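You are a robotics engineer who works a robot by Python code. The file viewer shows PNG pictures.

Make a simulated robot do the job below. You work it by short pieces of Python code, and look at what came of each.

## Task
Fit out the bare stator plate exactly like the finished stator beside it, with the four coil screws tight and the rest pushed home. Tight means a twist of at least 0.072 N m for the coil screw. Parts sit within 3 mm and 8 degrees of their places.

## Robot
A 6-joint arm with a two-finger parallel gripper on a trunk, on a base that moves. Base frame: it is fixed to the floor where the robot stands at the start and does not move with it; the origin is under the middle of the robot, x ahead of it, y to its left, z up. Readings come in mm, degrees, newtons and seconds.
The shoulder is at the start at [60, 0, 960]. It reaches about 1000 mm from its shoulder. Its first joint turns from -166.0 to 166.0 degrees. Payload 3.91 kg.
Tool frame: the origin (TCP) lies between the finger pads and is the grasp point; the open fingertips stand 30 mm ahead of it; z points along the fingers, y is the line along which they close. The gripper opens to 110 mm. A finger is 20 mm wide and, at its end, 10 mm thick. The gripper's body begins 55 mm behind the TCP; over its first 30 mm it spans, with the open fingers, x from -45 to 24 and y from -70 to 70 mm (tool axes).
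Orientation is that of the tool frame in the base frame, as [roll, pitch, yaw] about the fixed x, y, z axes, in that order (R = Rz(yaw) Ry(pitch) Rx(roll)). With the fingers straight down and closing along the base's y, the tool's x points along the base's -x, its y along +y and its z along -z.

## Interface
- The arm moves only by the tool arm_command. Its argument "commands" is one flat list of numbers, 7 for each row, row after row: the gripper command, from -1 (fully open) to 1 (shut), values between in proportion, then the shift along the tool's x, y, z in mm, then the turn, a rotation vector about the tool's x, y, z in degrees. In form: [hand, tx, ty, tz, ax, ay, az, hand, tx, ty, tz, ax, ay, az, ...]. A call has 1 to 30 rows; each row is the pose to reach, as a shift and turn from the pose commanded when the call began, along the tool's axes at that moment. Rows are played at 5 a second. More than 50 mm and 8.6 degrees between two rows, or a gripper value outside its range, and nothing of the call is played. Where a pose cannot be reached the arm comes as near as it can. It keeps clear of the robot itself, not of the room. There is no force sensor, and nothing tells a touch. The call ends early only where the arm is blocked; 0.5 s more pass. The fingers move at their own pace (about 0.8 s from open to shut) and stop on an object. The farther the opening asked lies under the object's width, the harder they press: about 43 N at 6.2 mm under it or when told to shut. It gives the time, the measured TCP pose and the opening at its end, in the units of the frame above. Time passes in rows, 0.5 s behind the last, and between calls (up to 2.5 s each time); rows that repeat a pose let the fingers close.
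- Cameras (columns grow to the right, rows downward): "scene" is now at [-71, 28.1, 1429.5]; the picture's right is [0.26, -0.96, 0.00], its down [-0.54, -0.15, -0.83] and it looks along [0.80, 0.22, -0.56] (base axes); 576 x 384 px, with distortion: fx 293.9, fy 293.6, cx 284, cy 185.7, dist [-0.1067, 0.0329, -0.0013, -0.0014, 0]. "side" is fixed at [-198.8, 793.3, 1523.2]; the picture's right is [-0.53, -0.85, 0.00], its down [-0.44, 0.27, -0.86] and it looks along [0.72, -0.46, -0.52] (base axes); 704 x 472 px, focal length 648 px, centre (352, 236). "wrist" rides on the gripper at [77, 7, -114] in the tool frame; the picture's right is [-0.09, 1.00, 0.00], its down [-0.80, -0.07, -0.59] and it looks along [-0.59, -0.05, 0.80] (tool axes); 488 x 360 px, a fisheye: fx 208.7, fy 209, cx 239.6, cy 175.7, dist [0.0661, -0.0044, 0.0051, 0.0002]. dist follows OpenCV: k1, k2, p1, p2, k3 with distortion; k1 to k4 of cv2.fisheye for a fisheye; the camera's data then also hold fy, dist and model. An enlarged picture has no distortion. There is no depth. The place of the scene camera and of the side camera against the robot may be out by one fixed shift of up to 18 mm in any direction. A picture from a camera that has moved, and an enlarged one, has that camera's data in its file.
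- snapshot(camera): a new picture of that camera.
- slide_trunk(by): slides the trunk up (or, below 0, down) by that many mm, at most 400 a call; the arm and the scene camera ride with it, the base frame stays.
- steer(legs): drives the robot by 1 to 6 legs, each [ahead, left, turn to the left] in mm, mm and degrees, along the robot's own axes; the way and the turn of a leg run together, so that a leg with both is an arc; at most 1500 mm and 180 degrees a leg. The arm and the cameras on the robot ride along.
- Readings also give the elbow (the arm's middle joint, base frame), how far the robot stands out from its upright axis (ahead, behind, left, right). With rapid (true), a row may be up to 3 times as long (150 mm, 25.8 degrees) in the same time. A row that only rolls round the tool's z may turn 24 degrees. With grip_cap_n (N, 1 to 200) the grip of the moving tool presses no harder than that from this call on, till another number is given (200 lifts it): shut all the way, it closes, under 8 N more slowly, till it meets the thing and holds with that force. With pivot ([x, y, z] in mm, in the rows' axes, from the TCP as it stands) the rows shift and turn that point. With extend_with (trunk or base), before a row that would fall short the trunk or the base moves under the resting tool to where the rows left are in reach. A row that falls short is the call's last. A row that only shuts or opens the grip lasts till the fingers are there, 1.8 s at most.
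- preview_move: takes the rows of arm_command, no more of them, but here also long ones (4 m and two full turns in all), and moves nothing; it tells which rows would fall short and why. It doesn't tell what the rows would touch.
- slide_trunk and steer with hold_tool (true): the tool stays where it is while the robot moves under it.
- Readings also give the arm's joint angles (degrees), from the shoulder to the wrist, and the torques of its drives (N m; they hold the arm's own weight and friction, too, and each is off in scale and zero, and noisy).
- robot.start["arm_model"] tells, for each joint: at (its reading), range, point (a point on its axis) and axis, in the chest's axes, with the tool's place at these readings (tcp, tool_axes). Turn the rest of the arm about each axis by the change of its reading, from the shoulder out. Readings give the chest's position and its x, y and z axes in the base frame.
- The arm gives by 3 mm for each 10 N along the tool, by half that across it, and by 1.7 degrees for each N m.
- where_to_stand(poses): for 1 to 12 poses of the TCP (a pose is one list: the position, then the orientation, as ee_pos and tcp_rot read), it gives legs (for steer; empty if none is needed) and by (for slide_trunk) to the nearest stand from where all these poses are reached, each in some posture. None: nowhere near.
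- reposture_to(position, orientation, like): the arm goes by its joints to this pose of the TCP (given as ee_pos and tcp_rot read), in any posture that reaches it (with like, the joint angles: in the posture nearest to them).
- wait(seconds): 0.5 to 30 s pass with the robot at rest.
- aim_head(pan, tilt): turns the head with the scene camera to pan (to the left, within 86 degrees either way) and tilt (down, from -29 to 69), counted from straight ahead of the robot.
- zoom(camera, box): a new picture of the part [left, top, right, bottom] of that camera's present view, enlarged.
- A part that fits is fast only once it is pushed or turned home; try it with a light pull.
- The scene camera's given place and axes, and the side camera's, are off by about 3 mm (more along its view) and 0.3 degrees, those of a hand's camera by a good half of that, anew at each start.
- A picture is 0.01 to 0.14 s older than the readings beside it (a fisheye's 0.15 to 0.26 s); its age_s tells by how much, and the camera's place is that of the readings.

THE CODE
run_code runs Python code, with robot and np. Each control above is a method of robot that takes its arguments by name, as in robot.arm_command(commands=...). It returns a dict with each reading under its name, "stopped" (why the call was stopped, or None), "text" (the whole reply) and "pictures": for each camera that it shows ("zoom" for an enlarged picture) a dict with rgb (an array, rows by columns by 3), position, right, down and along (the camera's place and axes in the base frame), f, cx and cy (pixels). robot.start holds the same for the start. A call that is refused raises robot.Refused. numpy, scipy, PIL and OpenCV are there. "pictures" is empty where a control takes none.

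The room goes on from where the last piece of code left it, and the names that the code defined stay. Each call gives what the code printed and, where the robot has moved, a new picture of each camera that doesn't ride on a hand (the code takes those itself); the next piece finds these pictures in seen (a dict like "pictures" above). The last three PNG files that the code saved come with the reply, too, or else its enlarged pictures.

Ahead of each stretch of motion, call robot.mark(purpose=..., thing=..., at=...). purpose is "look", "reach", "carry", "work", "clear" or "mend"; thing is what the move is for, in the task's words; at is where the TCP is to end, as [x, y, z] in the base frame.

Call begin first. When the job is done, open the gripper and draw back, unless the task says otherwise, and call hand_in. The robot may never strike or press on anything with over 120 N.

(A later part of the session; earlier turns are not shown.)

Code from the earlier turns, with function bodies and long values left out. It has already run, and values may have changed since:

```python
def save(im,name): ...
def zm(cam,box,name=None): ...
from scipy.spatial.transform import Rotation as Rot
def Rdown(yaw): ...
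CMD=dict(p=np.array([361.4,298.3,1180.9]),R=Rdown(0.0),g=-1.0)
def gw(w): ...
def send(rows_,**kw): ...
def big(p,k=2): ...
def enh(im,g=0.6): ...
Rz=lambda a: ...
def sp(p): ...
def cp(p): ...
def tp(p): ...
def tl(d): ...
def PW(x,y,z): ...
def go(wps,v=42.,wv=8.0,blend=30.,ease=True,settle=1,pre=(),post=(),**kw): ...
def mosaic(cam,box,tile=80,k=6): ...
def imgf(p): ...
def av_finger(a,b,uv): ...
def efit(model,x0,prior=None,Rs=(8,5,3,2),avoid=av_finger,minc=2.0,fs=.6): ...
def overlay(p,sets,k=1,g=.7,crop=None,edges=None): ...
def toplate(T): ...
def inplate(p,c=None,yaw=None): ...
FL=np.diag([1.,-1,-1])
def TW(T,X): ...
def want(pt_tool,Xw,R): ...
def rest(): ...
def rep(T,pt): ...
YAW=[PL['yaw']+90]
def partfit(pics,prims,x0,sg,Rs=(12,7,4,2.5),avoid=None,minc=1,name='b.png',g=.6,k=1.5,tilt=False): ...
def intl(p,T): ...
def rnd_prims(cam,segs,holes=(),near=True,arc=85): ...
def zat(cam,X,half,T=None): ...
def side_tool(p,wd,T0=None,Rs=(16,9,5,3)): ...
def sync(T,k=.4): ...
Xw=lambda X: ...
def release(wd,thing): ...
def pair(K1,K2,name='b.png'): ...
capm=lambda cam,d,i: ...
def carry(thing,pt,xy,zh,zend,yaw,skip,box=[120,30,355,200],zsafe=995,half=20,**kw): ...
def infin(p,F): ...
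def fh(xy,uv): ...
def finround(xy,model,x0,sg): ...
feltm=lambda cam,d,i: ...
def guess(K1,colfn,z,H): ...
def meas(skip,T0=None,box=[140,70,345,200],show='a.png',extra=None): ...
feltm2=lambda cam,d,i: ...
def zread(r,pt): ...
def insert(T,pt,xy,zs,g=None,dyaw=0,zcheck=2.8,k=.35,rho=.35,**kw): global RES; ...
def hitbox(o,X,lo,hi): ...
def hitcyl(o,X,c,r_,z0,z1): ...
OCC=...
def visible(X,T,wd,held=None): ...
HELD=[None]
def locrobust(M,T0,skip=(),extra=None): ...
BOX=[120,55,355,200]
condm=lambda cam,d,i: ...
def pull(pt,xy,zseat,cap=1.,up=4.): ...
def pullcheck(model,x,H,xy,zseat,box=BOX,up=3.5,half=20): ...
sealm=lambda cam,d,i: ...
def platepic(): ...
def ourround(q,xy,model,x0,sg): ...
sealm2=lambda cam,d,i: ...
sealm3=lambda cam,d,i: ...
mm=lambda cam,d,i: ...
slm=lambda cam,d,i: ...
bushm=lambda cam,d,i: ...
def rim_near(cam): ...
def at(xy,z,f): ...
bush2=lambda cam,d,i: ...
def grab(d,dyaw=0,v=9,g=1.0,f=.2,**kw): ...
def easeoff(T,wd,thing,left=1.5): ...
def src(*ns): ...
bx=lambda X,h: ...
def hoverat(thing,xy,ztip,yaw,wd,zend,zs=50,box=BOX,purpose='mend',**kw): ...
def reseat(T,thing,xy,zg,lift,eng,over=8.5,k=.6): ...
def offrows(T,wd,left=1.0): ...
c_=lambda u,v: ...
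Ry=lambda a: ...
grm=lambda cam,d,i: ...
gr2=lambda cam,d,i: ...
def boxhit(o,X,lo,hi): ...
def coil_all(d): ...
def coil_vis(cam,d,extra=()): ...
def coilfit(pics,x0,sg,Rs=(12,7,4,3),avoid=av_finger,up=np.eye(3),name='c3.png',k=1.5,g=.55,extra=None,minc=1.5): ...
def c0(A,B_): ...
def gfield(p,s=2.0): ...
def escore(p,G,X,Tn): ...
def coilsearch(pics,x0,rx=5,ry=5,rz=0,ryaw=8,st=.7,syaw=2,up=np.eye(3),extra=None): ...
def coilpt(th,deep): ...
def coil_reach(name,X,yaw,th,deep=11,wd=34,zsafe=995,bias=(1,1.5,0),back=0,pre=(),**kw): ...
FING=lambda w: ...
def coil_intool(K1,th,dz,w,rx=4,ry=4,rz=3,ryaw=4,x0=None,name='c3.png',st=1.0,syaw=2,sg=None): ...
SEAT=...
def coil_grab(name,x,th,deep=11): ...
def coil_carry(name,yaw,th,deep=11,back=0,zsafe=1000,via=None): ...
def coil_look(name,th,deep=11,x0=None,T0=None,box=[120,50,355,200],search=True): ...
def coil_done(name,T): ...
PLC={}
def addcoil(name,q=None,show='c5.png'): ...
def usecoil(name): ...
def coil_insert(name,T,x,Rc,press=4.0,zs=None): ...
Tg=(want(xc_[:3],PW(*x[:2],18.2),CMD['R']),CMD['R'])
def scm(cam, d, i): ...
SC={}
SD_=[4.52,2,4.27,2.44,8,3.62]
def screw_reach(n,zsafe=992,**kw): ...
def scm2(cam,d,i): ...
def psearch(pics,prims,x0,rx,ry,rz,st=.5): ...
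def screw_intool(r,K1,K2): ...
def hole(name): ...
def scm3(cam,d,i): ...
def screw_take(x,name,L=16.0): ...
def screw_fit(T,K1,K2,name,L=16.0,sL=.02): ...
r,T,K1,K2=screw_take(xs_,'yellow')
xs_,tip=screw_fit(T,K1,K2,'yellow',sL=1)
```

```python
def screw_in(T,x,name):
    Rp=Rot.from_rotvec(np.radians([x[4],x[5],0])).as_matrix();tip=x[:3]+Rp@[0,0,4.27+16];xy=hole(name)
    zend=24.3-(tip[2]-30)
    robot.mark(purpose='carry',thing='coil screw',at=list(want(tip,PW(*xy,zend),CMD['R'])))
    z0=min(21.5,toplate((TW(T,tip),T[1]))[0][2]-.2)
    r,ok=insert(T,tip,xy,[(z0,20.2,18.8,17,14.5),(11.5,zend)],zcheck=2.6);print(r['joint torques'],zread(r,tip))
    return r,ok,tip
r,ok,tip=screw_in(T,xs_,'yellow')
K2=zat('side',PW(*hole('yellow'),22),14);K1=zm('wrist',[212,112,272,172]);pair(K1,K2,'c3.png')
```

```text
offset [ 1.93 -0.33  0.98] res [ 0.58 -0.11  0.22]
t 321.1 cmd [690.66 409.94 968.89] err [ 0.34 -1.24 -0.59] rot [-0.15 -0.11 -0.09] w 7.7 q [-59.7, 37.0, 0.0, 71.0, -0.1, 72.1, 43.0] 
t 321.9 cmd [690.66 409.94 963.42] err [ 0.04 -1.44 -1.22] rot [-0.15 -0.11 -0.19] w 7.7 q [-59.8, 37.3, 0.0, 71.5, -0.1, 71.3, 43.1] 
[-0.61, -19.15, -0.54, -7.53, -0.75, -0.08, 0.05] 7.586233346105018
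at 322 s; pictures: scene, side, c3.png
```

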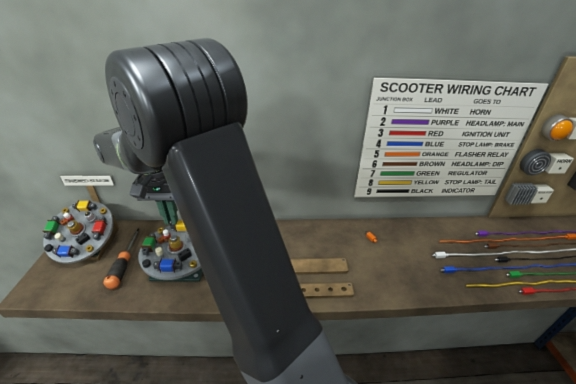

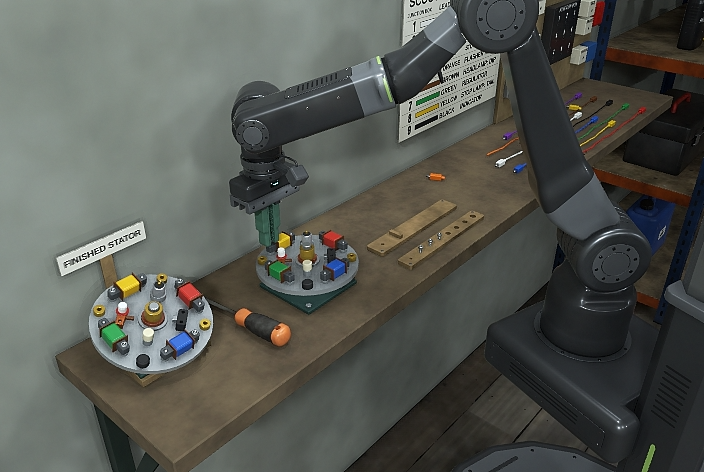

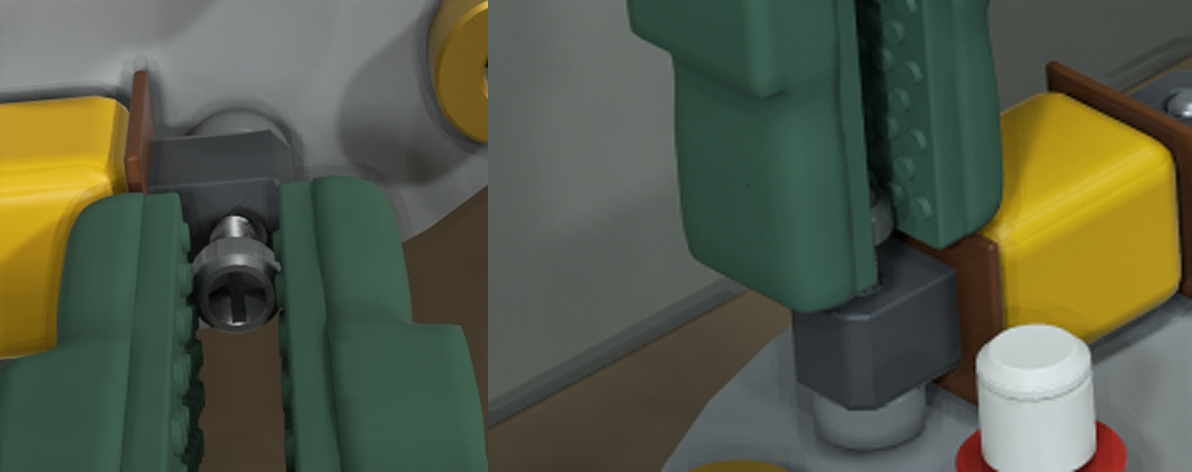

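```python
def coil_ok(name):
    old=hole(name).copy();x=addcoil(name);return np.linalg.norm(hole(name)-SEAT[name][1])
def screwtop(name,z0,show='c6.png',k=1.5,dz=3):
    xy=hole(name);q=inplate(sp(zat('side',PW(*xy,z0-2),7)));imgf(q);G=gfield(q)
    pr=lambda cam,d:rnd_prims(cam,[(4.52,-2,-4.27,'sb'),(3.62,-.3,0,'f')])
    def m_(x):
        X,Tn=pr(q['position']-x[:3],None);return [(q,X+x[:3],Tn)]
    c=[(escore(q,G,*m_(np.r_[xy[0],xy[1]+dy,z])[0][1:]),dy,z) for z in np.arange(z0-dz,z0+dz+.01,.2) for dy in np.arange(-1,1.01,.25)];b=max(c);x0=np.r_[xy[0],xy[1]+b[1],b[2]]
    x,inf=efit(m_,x0,lambda x:(x-x0)/np.array([.05,1,1])*.3,Rs=(5,3),avoid=av_finger);print(name,'screw top',x.round(2),'dy',round(x[1]-xy[1],2),'med',round(inf['med'],2),inf['n'])
    if show: save(overlay(q,[(inf['M'][0][1],(255,0,255))],k=k),show)
    return x
e=coil_ok('yellow');print(e)
if e<.7:
    r=release(15,'coil screw');HELD[0]=None
    r,K1,K2,Xs=screw_reach('s2')
    xs_=screw_intool(r,K1,K2);screwtop('yellow',26);coil_ok('yellow')
```

```text
coil [ 45.21  45.49  18.2  135.03  -0.     0.    24.5    2.82   6.2   30.45  12.4   15.78   1.19  11.84   4.58  10.9    3.8 ] med 0.63 85 sd [0.05 0.01 0.03 0.04 0.01 0.01]
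yellow pin off [-0.03  0.23] screw off [-0.06  0.22]
0.22597557710738894
t 322.9 cmd [690.66 409.94 963.42] err [-0.56 -0.64  0.68] rot [-0.15 -0.11 -0.09] w 14.9 q [-59.7, 37.3, 0.0, 71.3, -0.1, 71.4, 43.0] 
t 325.5 cmd [610.75 144.91 915.9 ] err [ 1.45 -0.51 -1.1 ] rot [-0.09  0.29 -0.1 ] w 17.9 q [-46.7, 13.9, 0.0, 115.8, 0.1, 50.3, 29.9] 
side tool d [-0.11 -0.58 -0.19] med 0.53 12
part [ 2.56  1.67 34.05 -0.    4.55  2.    4.27  2.46  8.67  3.57] med 0.32 sd [0.01 0.01 0.02 0.01 0.01 0.02 0.02 0.01 0.02 0.01]
yellow screw top [27.88 62.53 25.45] dy -0.27 med 0.32 45
coil [ 45.23  45.5   18.2  134.99  -0.     0.01  24.5    2.82   6.21  30.46  12.39  15.78   1.2   11.84   4.59  10.9    3.8 ] med 0.7 114 sd [0.05 0.01 0.03 0.03 0.01 0.01]
yellow pin off [-0.03  0.23] screw off [-0.03  0.24]
at 326 s; pictures: scene, side, c3.png, c6.png, c5.png
```

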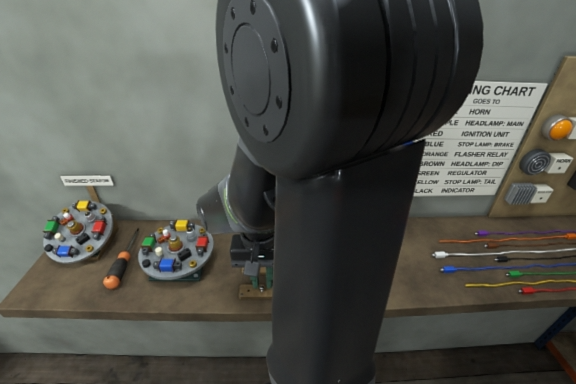

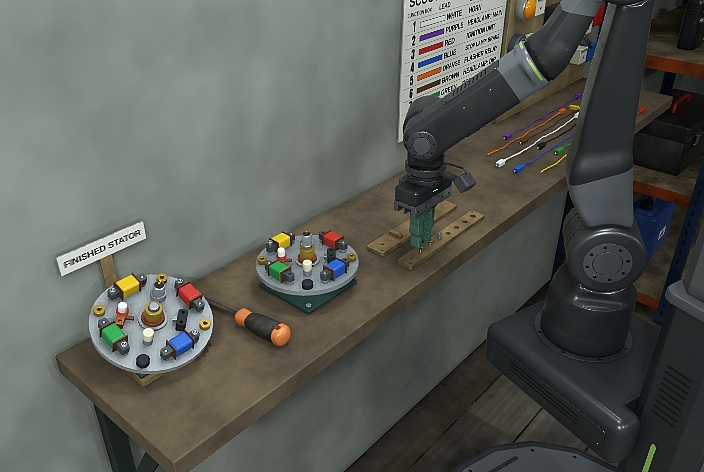

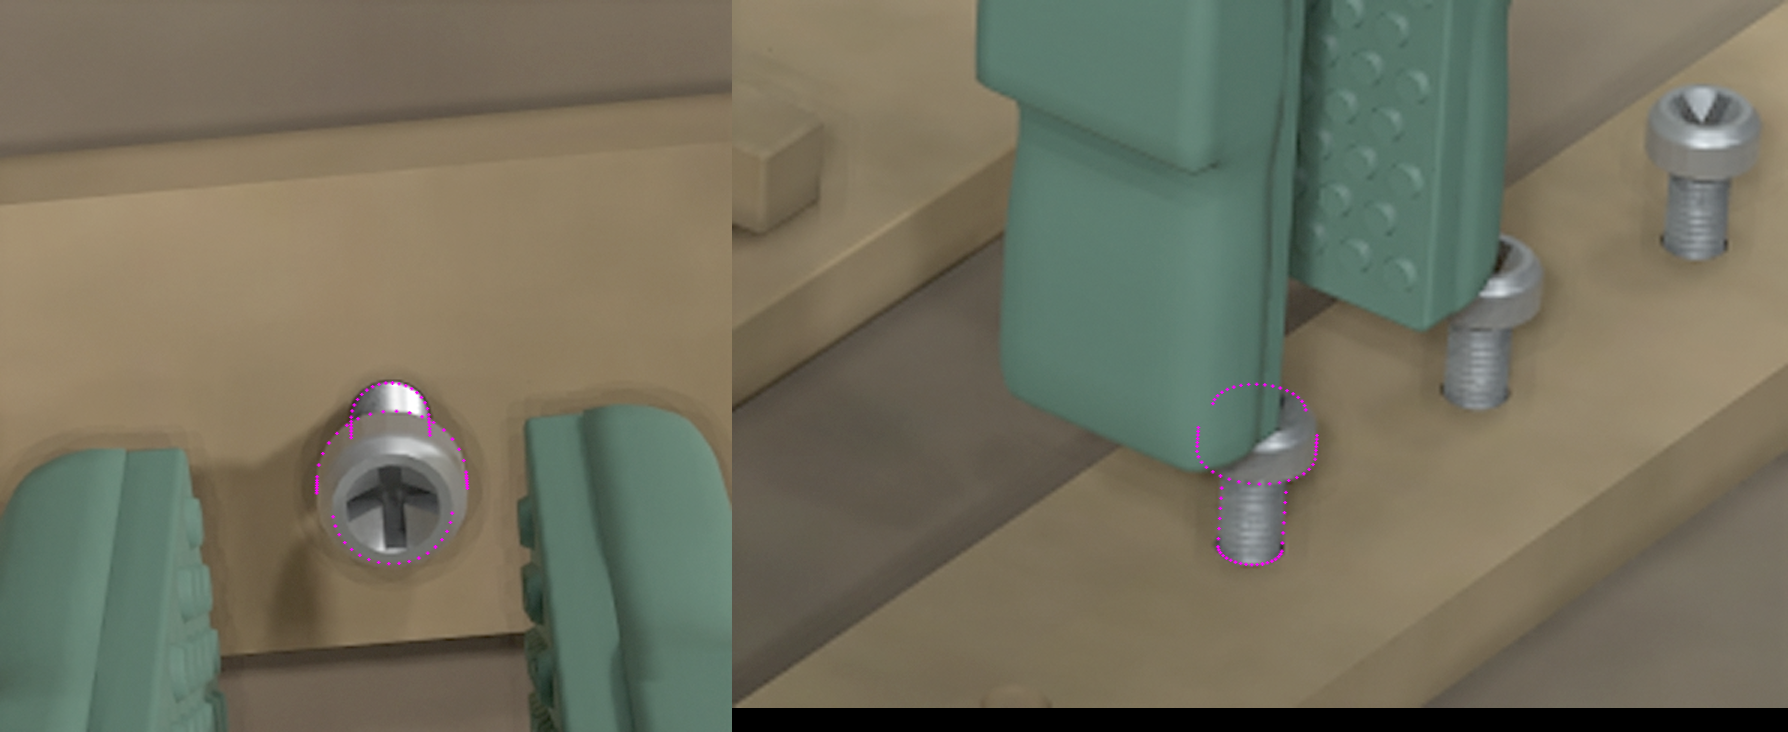

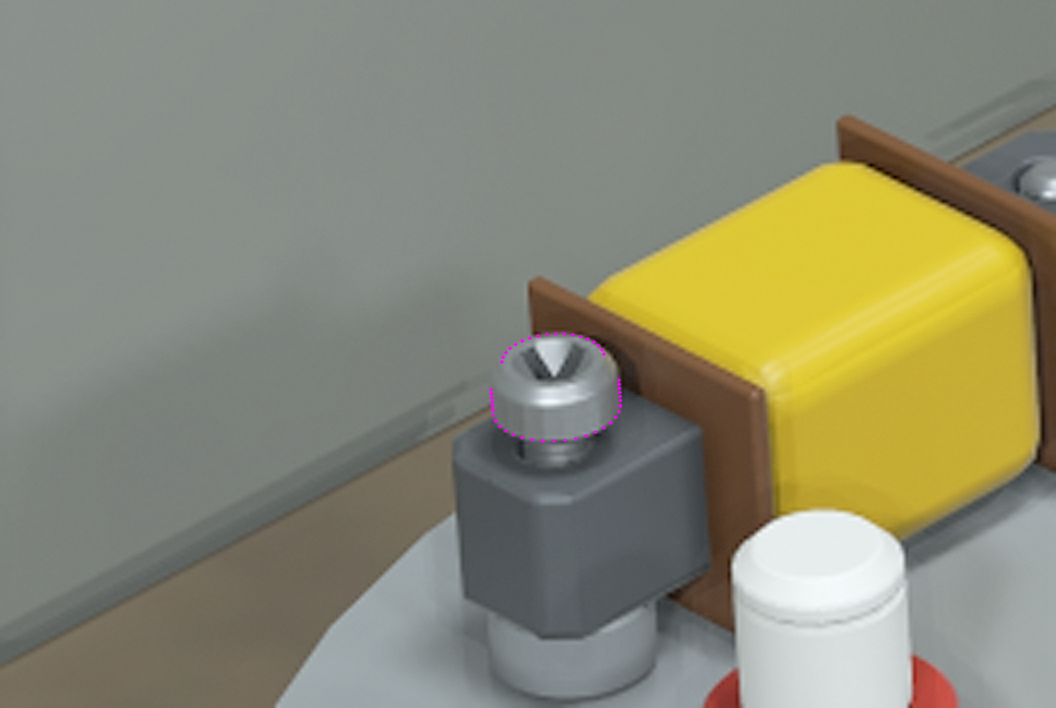

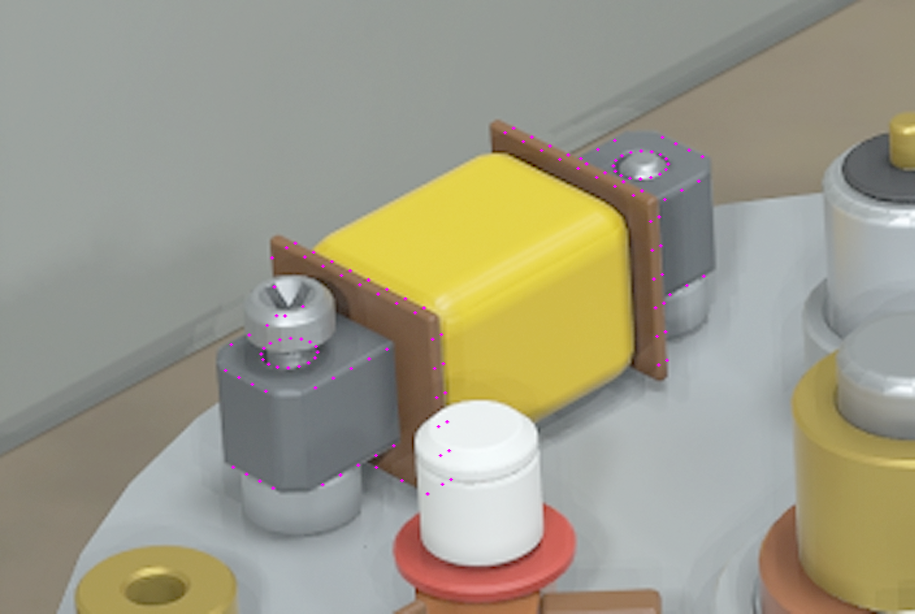

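```python
OCC.append(('c',tuple(SEAT['yellow'][1]),4.8,18,26))
r,T,K1,K2=screw_take(xs_,'green')
xs_,tip=screw_fit(T,K1,K2,'green',L=15.6,sL=.1)
```

```text
t 327.5 cmd [607.82 145.77 906.65] err [ 0.58 -0.67  0.35] rot [-0.09  0.29 -0.1 ] w 7.7 q [-47.5, 14.6, 0.0, 116.9, 0.1, 48.6, 30.7] 
t 330.3 cmd [594.26 420.87 976.94] err [-1.26 -1.27  0.56] rot [-0.09  0.29 -0.1 ] w 7.7 q [-69.7, 31.3, 0.0, 78.6, 0.2, 70.1, 52.9] 
loc d [ 0.11 -1.1  -0.21] [-0.03  0.15 -0.12] med 0.63 n 260 sd [0.03 0.02 0.04 0.02 0.02 0.01]
part [-1.05  0.1  26.35  0.    1.85  0.35  4.45  2.    4.24  2.49 15.55  3.23] med 0.5 sd [0.04 0.02 0.06 0.01 0.06 0.14 0.01 0.02 0.02 0.01 0.06 0.03]
part at [-60.92  27.05  21.26] rpy [ 179.98   -0.15 -135.11]
off hole [ 1.55 -0.72]
at 331 s; pictures: scene, side, c3.png
```

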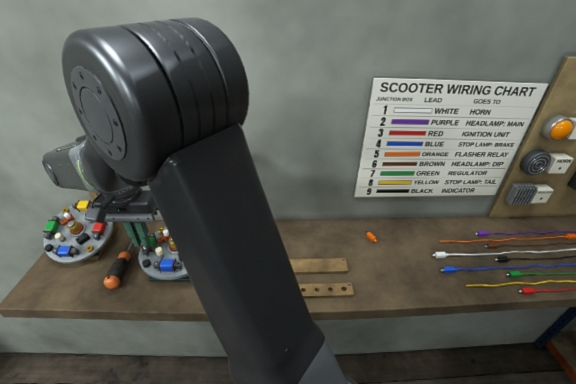

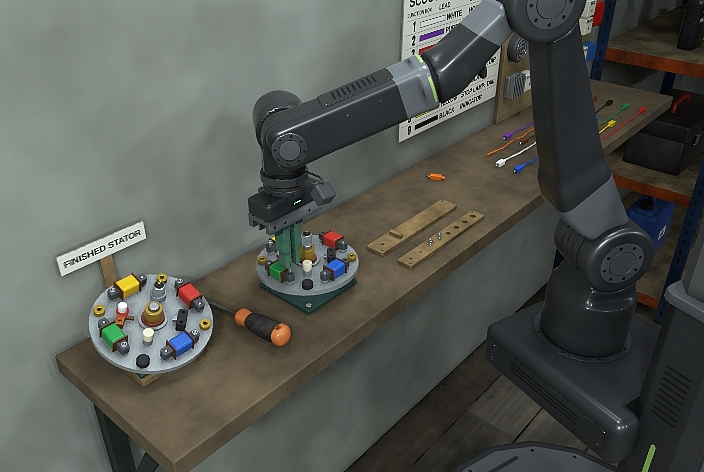

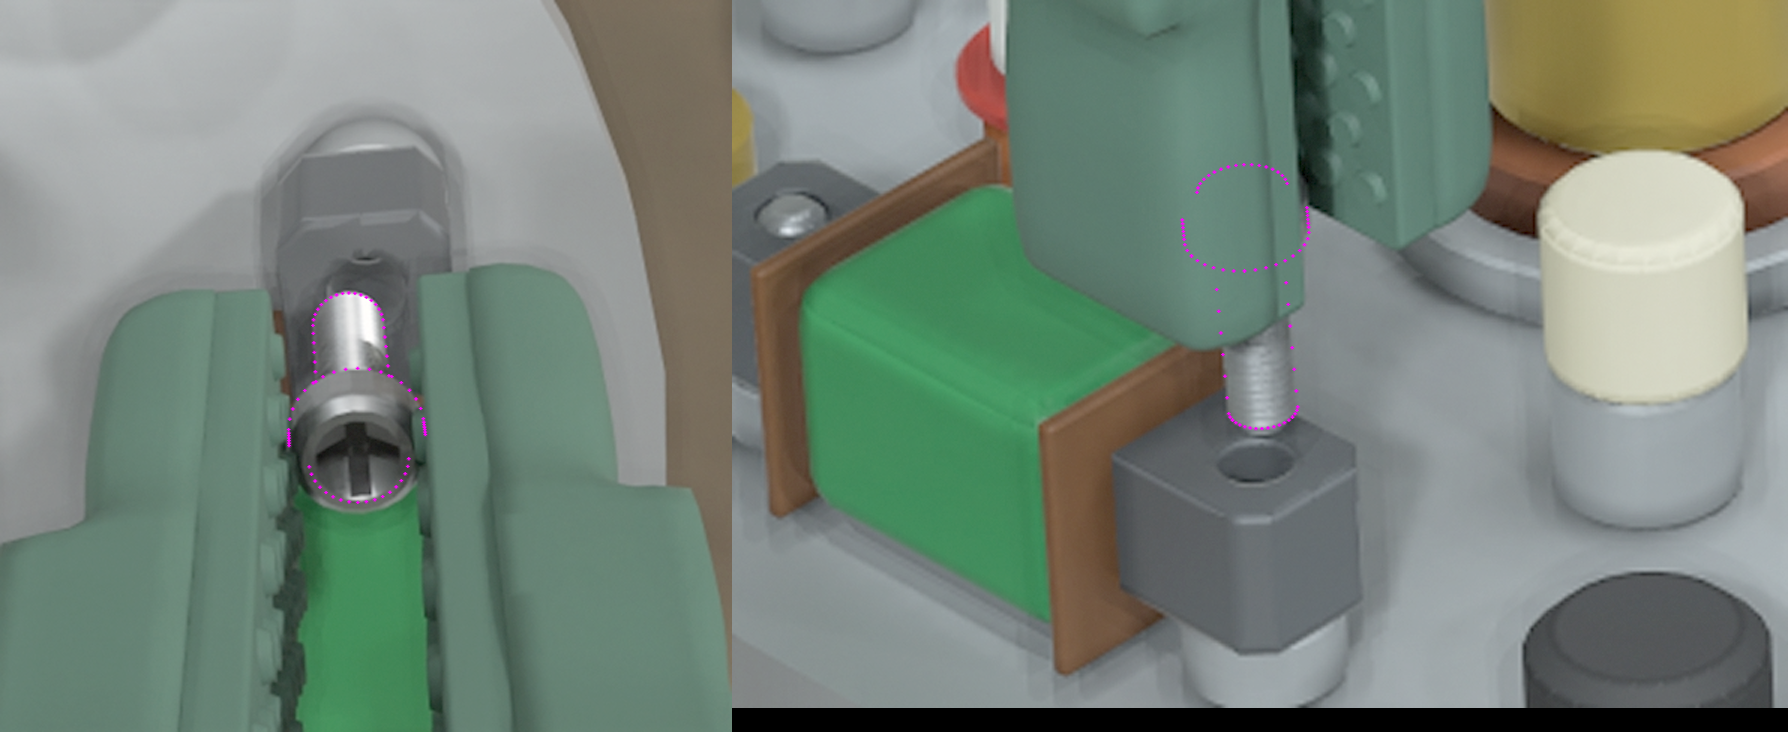

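```python
r,ok,tip=screw_in(T,xs_,'green')
K2=zat('side',PW(*hole('green'),22),14);K1=zm('wrist',[212,112,272,172]);pair(K1,K2,'c4.png')
e=coil_ok('green');print(ok,e)
if ok and e<.7:
    r=release(15,'coil screw');HELD[0]=None
    r,K1,K2,Xs=screw_reach('s3')
    coil_ok('green');xs_=screw_intool(r,K1,K2);screwtop('green',25.5)
```

```text
offset [ 0.11 -1.1  -0.21] res [-0.08 -0.27 -0.05]
t 332.3 cmd [593.32 421.4  970.5 ] err [0.28 0.1  1.8 ] rot [-0.18  0.23 -0.08] w 7.7 q [-69.9, 31.9, 0.0, 78.8, 0.2, 69.4, 53.1] 
t 333.0 cmd [593.32 421.4  963.69] err [0.28 0.2  0.71] rot [-0.08  0.26 -0.08] w 7.7 q [-69.9, 32.3, 0.0, 79.4, 0.2, 68.4, 53.1] 
[-0.73, -16.98, -0.51, -7.16, -0.67, -0.12, 0.07] 8.452665024277962
coil [-45.02  45.08  18.21 225.22   0.     0.01  24.5    2.82   6.21  30.46  12.4   15.79   1.19  11.84   4.59  10.9    3.8 ] med 0.52 73 sd [0.05 0.01 0.03 0.04 0.01 0.01]
green pin off [ 0.17 -0.11] screw off [ 0.3  -0.25]
True 0.3949444125614841
t 333.7 cmd [593.32 421.4  963.69] err [ 0.08 -1.3   1.11] rot [-0.18  0.23 -0.08] w 14.9 q [-70.0, 32.2, 0.0, 79.5, 0.1, 68.5, 53.2] 
t 337.0 cmd [620.11 115.63 915.9 ] err [-3.41 -0.23  0.2 ] rot [ 0.03 -0.1  -0.2 ] w 17.8 q [-42.4, 12.5, 0.0, 117.3, -0.2, 50.1, 25.7] 
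coil [-45.17  45.12  18.2  225.09   0.     0.01  24.5    2.82   6.19  30.45  12.39  15.79   1.18  11.84   4.59  10.9    3.8 ] med 0.61 106 sd [0.05 0.01 0.03 0.03 0.01 0.01]
green pin off [ 0.06 -0.11] screw off [ 0.11 -0.17]
side tool d [ 1.33  1.18 -0.36] med 0.35 12
part [ 0.44 -0.39 35.1   0.    4.55  2.    4.27  2.48  8.61  3.59] med 0.36 sd [0.01 0.01 0.03 0.01 0.01 0.02 0.02 0.01 0.03 0.01]
green screw top [-62.47  27.95  25.36] dy 0.18 med 0.34 41
at 338 s; pictures: scene, side, c5.png, c3.png, c6.png
```

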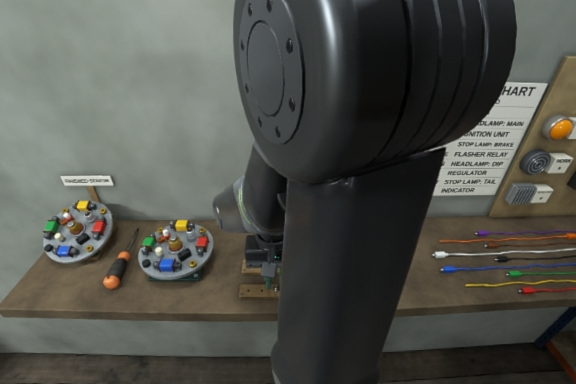

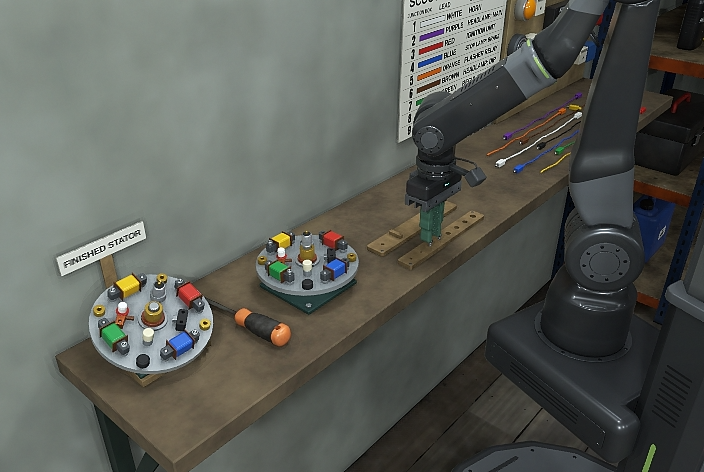

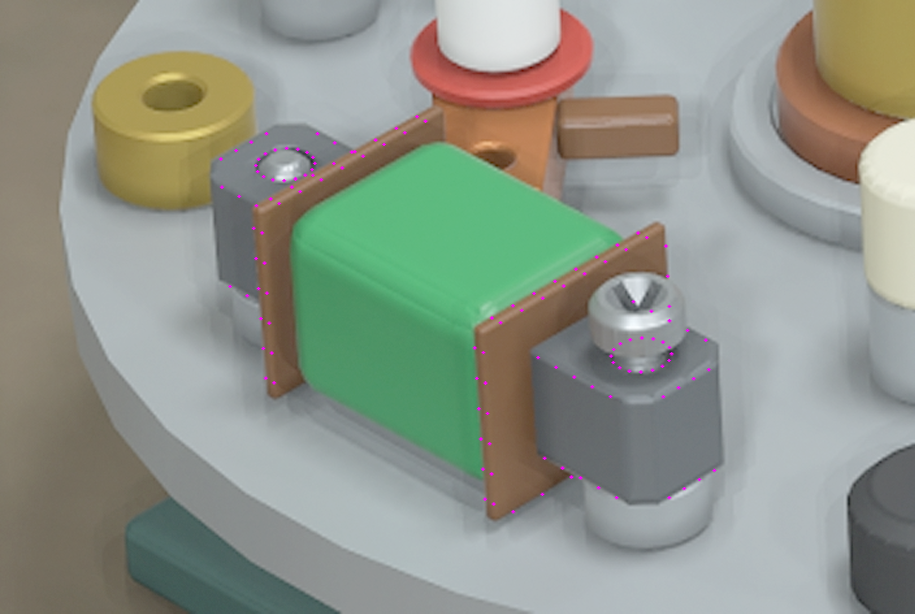

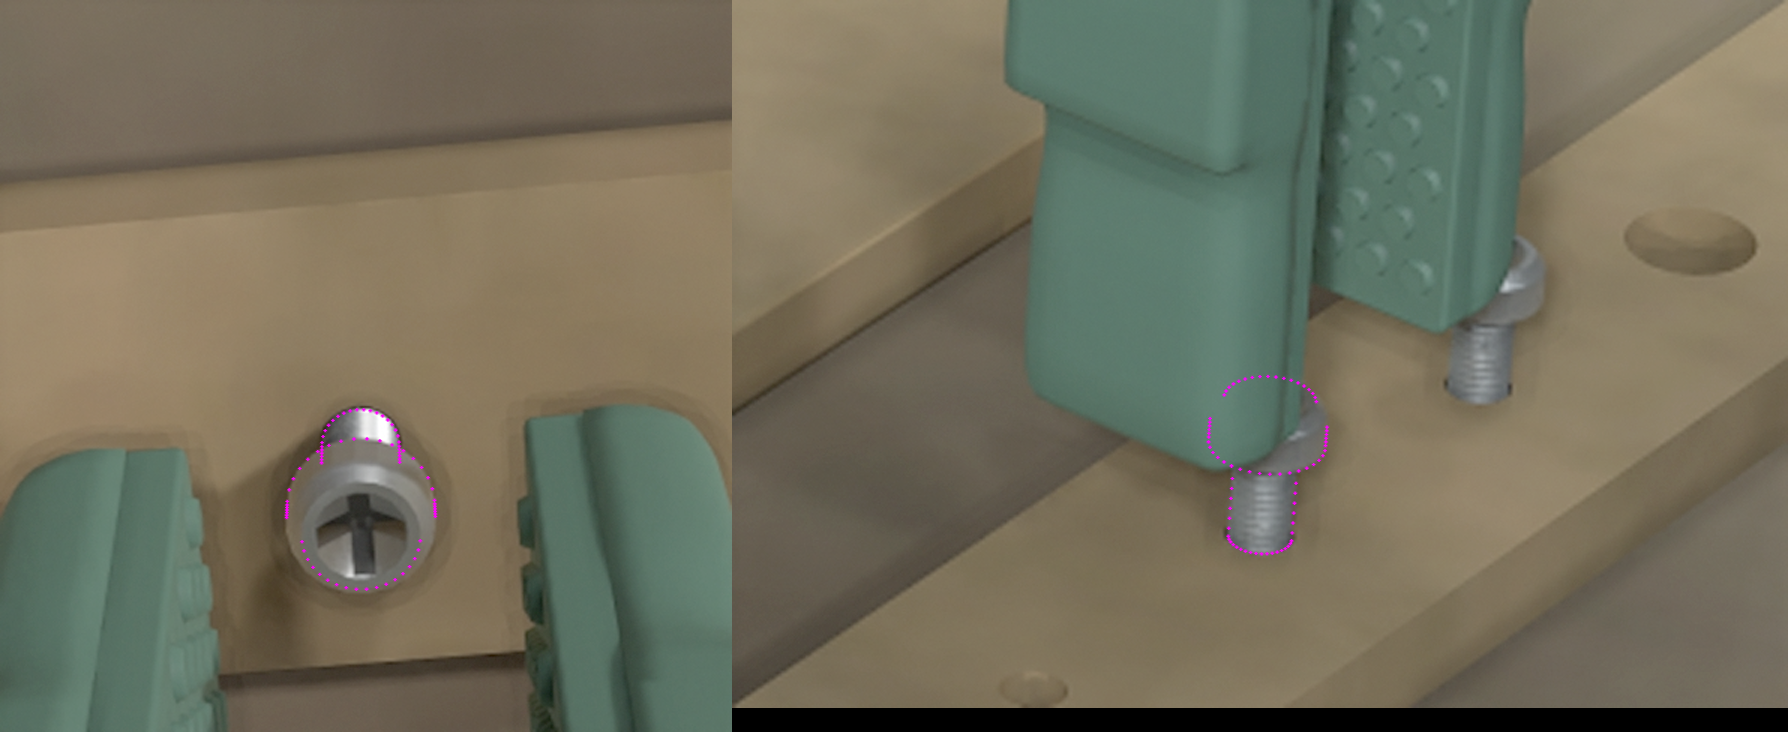

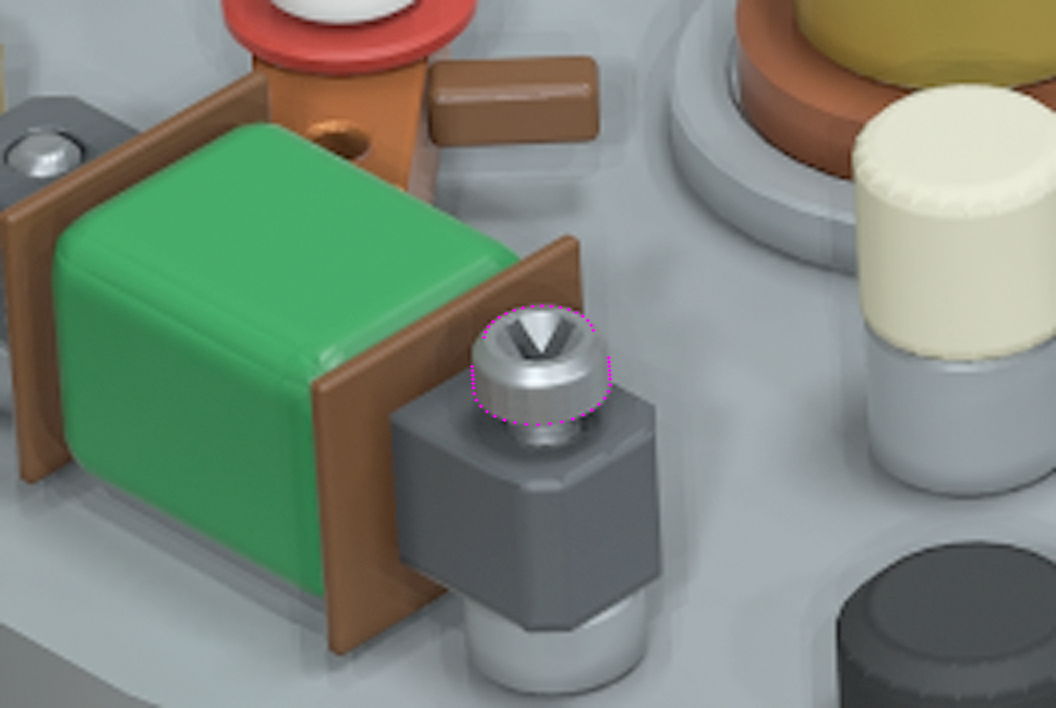

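```python
OCC.append(('c',tuple(SEAT['green'][1]),4.8,18,26))
r,T,K1,K2=screw_take(xs_,'red')
xs_,tip=screw_fit(T,K1,K2,'red',L=15.6,sL=.1)
```

```text
t 338.9 cmd [619.81 115.13 905.6 ] err [-0.91 -1.23  1.4 ] rot [-0.  -0.  -0.2] w 7.9 q [-41.9, 14.0, 0.0, 117.8, -0.2, 48.2, 25.2] 
t 341.7 cmd [677.95 312.47 976.94] err [1.25 0.63 0.06] rot [-0.1  -0.03 -0.2 ] w 7.8 q [-55.1, 26.9, 0.0, 85.5, -0.1, 67.7, 38.3] 
loc d [0.68 1.2  0.39] [-0.35 -0.34 -0.16] med 0.55 n 211 sd [0.03 0.03 0.04 0.03 0.03 0.01]
part [ 2.05 -0.18 26.15 -0.   -3.68  1.15  4.51  2.    4.27  2.44 15.82  3.62] med 0.54 sd [0.03 0.01 0.04 0.01 0.05 0.1  0.01 0.02 0.02 0.01 0.04 0.02]
part at [ 60.4  -27.87  21.77] rpy [-179.57    0.22 -135.15]
off hole [-2.12  0.32]
at 342 s; pictures: scene, side, c3.png
```

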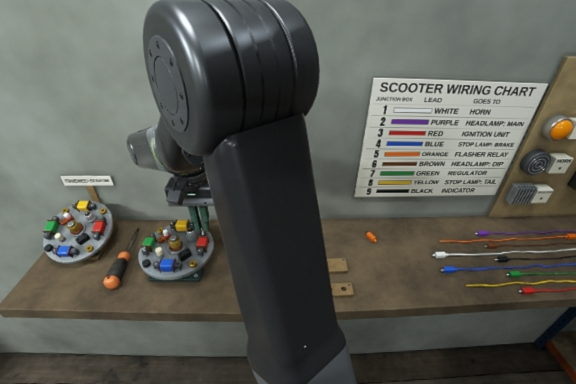

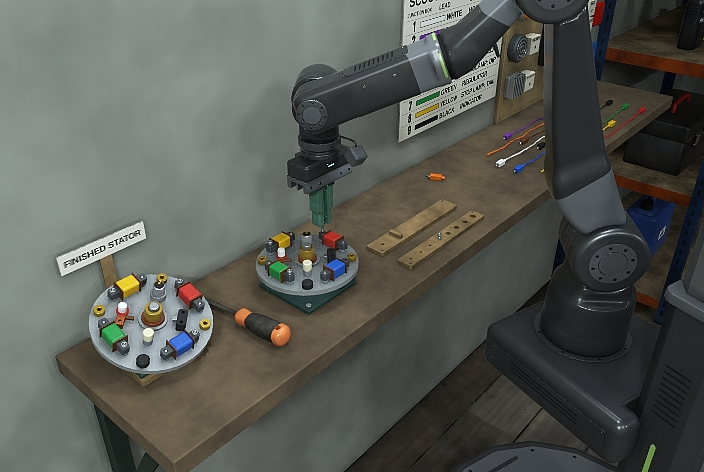

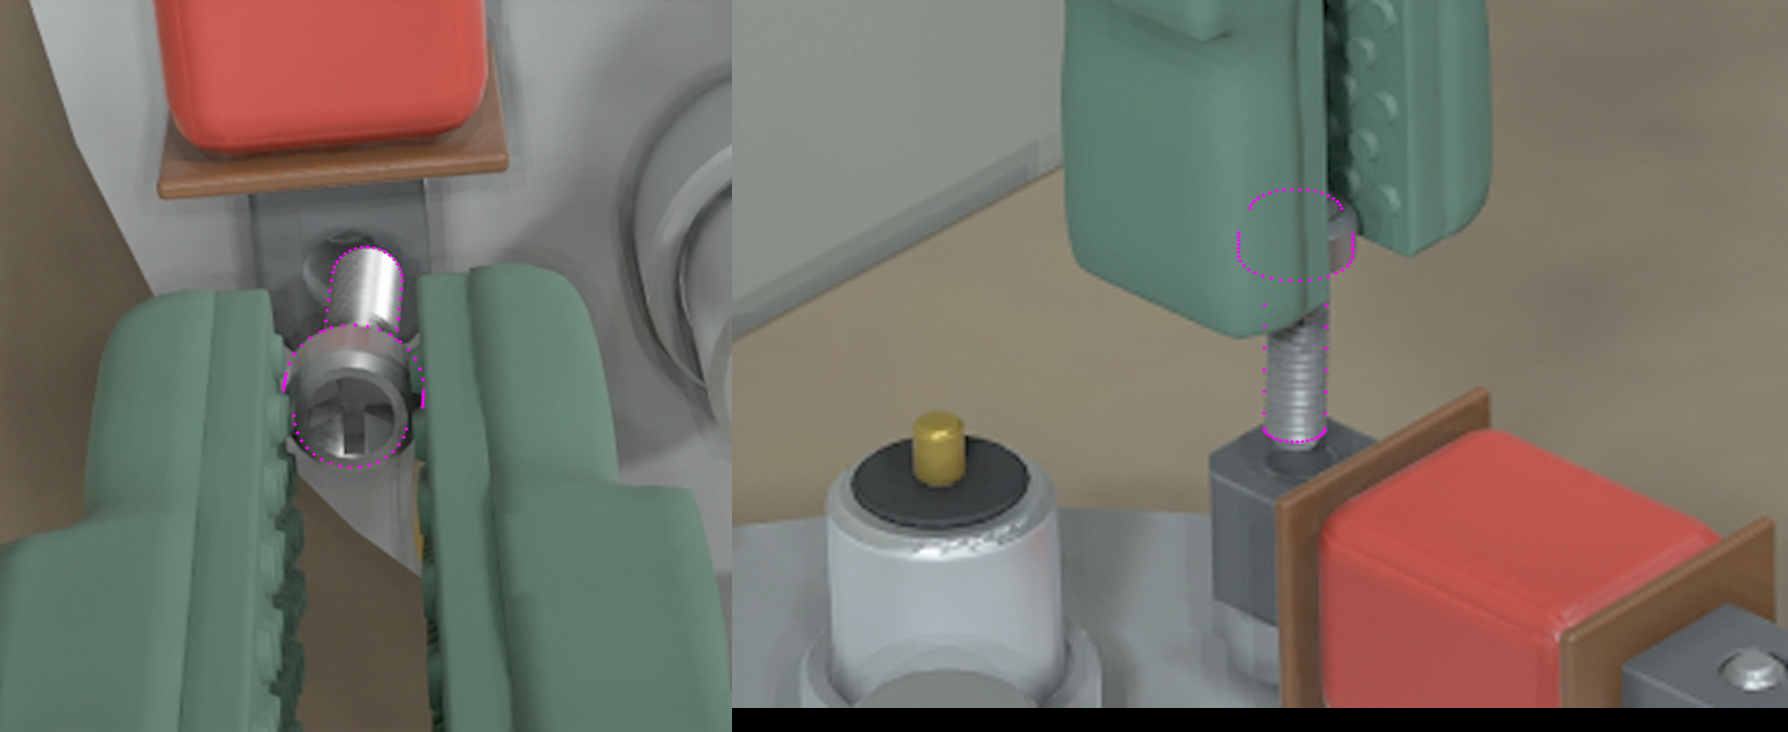

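```python
def screw_in(T,x,name,k=.35,rho=.35):
    Rp=Rot.from_rotvec(np.radians([x[4],x[5],0])).as_matrix();tip=x[:3]+Rp@[0,0,4.27+16];xy=hole(name)
    fix=Rot.from_rotvec(-.85*np.radians([x[4],x[5],0])).as_matrix();ang=.85*np.hypot(x[4],x[5])
    zend=24.3+12*np.radians(ang)*.6-(tip[2]-30)
    d=T[0]-CMD['p'];CMD['p']=CMD['p']+k*d;res=(1-k)*d*rho+(T[1]-CMD['R'])@tip;R=CMD['R']@fix
    robot.mark(purpose='carry',thing='coil screw',at=list(want(tip,PW(*xy,zend),R)))
    z0=min(21.5,toplate((TW(T,tip),T[1]))[0][2]-.1);ok=True
    for i,st_ in enumerate([(z0,20.3,18.8,17,14.5),(11.5,zend)]):
        r=send([(1.,want(tip,PW(*xy,z),R)-res,R) for z in st_]);dz=r['ee_pos'][2]-CMD['p'][2]
        if r['stopped'] or (i==0 and dz>2.6): ok=False;print('HANGS',dz);break
    print(r['joint torques']);return r,ok,tip
r,ok,tip=screw_in(T,xs_,'red')
K2=zat('side',PW(*hole('red'),22),14);K1=zm('wrist',[212,112,272,172]);pair(K1,K2,'c4.png')
e=coil_ok('red');print(ok,e)
if ok and e<.7:
    r=release(15,'coil screw');HELD[0]=None
    r,K1,K2,Xs=screw_reach('s4')
    coil_ok('red');xs_=screw_intool(r,K1,K2);screwtop('red',25.5)
```

```text
t 343.7 cmd [678.71 314.3  970.17] err [-0.11 -0.7   0.83] rot [-0.1  -0.26 -0.03] w 7.8 q [-56.5, 27.6, 0.0, 86.2, -3.4, 67.3, 41.1] 
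t 344.6 cmd [678.71 314.3  964.01] err [-1.01 -2.4  -1.01] rot [ 0.09 -0.21 -0.03] w 7.8 q [-56.5, 28.1, 0.0, 86.7, -3.4, 66.3, 41.1] 
[-0.82, -15.29, -0.53, -7.33, -0.8, -0.07, 0.13]
coil [ 45.21 -45.5   18.2   44.73  -0.    -0.01  24.5    2.82   6.2   30.46  12.41  15.78   1.2   11.84   4.59  10.9    3.8 ] med 0.66 107 sd [0.05 0.01 0.03 0.04 0.01 0.01]
red pin off [-0.14 -0.16] screw off [ 0.03 -0.32]
True 0.32522161139496303
t 345.4 cmd [678.71 314.3  964.01] err [-1.41 -2.6  -0.71] rot [-0.03 -0.14 -0.03] w 14.5 q [-56.5, 28.0, 0.0, 86.7, -3.4, 66.4, 41.1] 
t 348.6 cmd [628.92  86.73 915.9 ] err [-1.12  0.17 -0.4 ] rot [-0.07 -0.12 -0.  ] w 17.8 q [-36.5, 12.1, 0.0, 117.9, -0.2, 49.9, 19.7] 
coil [ 45.19 -45.49  18.2   44.87  -0.    -0.01  24.5    2.83   6.2   30.46  12.4   15.78   1.2   11.84   4.59  10.9    3.8 ] med 0.74 116 sd [0.05 0.01 0.03 0.03 0.01 0.01]
red pin off [-0.11 -0.19] screw off [-0.03 -0.26]
side tool d [ 1.2   0.89 -0.25] med 0.6 12
part [ 2.5   0.34 34.44 -0.    4.52  2.    4.27  2.45  8.7   3.59] med 0.28 sd [0.01 0.01 0.02 0.01 0.01 0.02 0.02 0.01 0.02 0.01]
red screw top [ 62.55 -27.94  25.39] dy 0.26 med 0.25 46
at 349 s; pictures: scene, side, c5.png, c3.png, c6.png
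```

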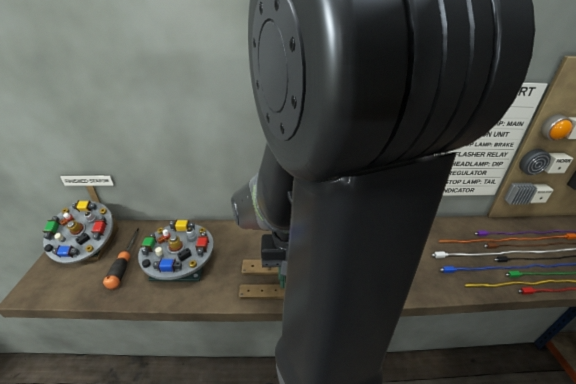

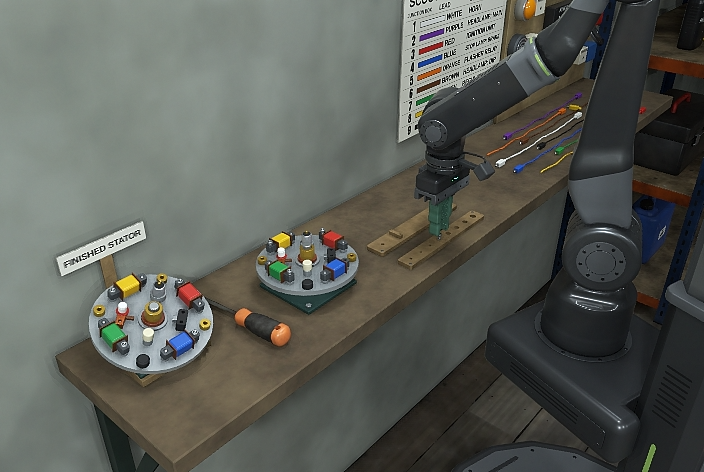

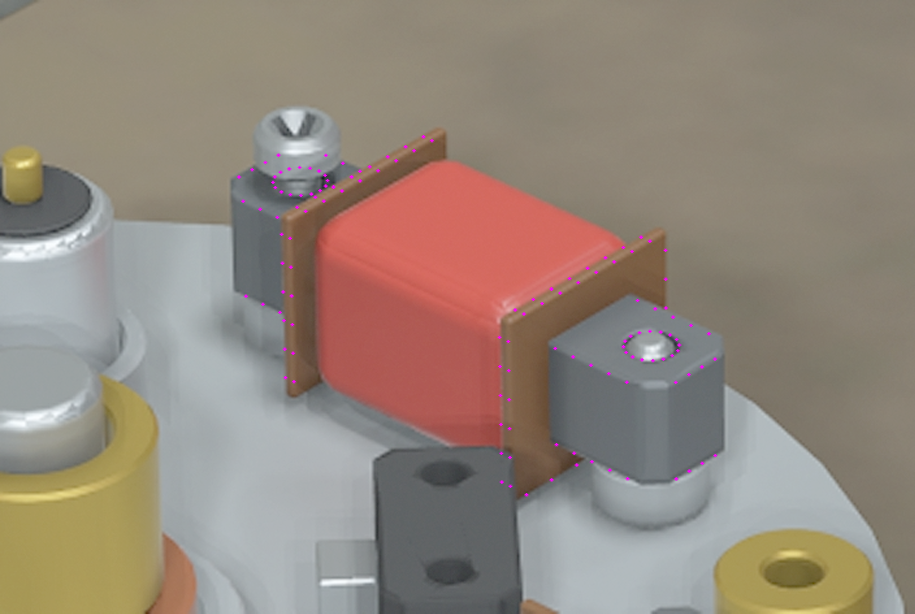

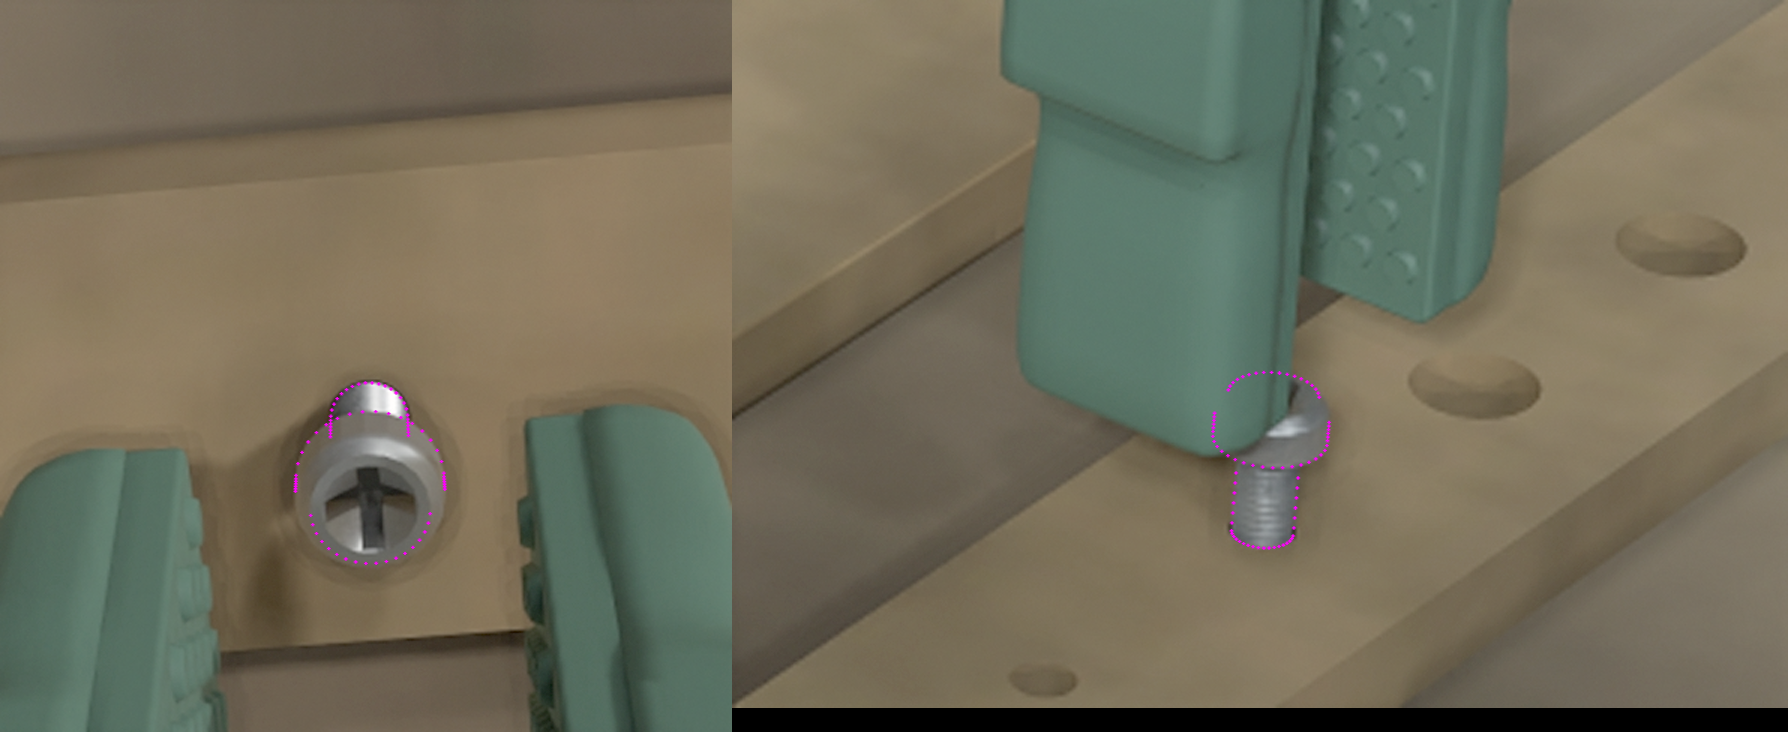

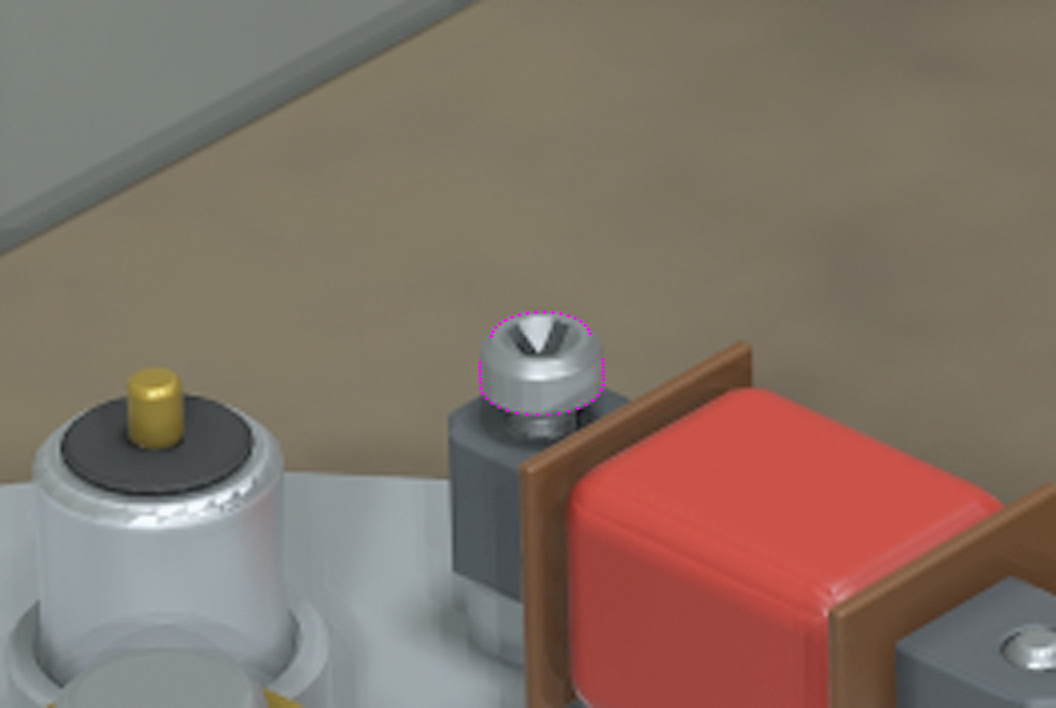

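```python
OCC.append(('c',tuple(SEAT['red'][1]),4.8,18,26))
SDc=cp(mosaic('scene',[92,218,150,300],tile=70,k=7));SDs=sp(mosaic('side',[200,290,300,355],tile=78,k=6))
r,T,K1,K2=screw_take(xs_,'blue')
xs_,tip=screw_fit(T,K1,K2,'blue',L=15.6,sL=.1)
save(enh(big(SDc,1.5)),'c4.png');save(enh(big(SDs,2)),'c5.png')
```

```text
t 350.7 cmd [626.43  86.34 906.26] err [-0.53 -0.54  0.14] rot [-0.07 -0.12 -0.  ] w 7.6 q [-36.6, 13.1, 0.0, 118.9, -0.2, 47.9, 19.8] 
t 354.0 cmd [582.12 324.84 976.94] err [-1.02  0.06  1.86] rot [-0.16 -0.15 -0.  ] w 7.6 q [-67.1, 20.9, 0.0, 94.0, -0.2, 65.1, 50.2] 
loc d [-1.38  0.02 -0.16] [ 0.02 -0.28  0.06] med 0.32 n 162 sd [0.04 0.02 0.04 0.02 0.04 0.01]
part [-0.57 -0.19 25.94  0.   -3.92  1.75  4.55  2.    4.29  2.44 15.67  3.91] med 0.28 sd [0.06 0.02 0.09 0.01 0.07 0.19 0.02 0.02 0.02 0.01 0.09 0.02]
part at [-29.67 -62.3   21.6 ] rpy [-179.94    0.27 -134.93]
off hole [-1.89  0.28]
at 355 s; pictures: scene, side, c3.png, c4.png, c5.png
```

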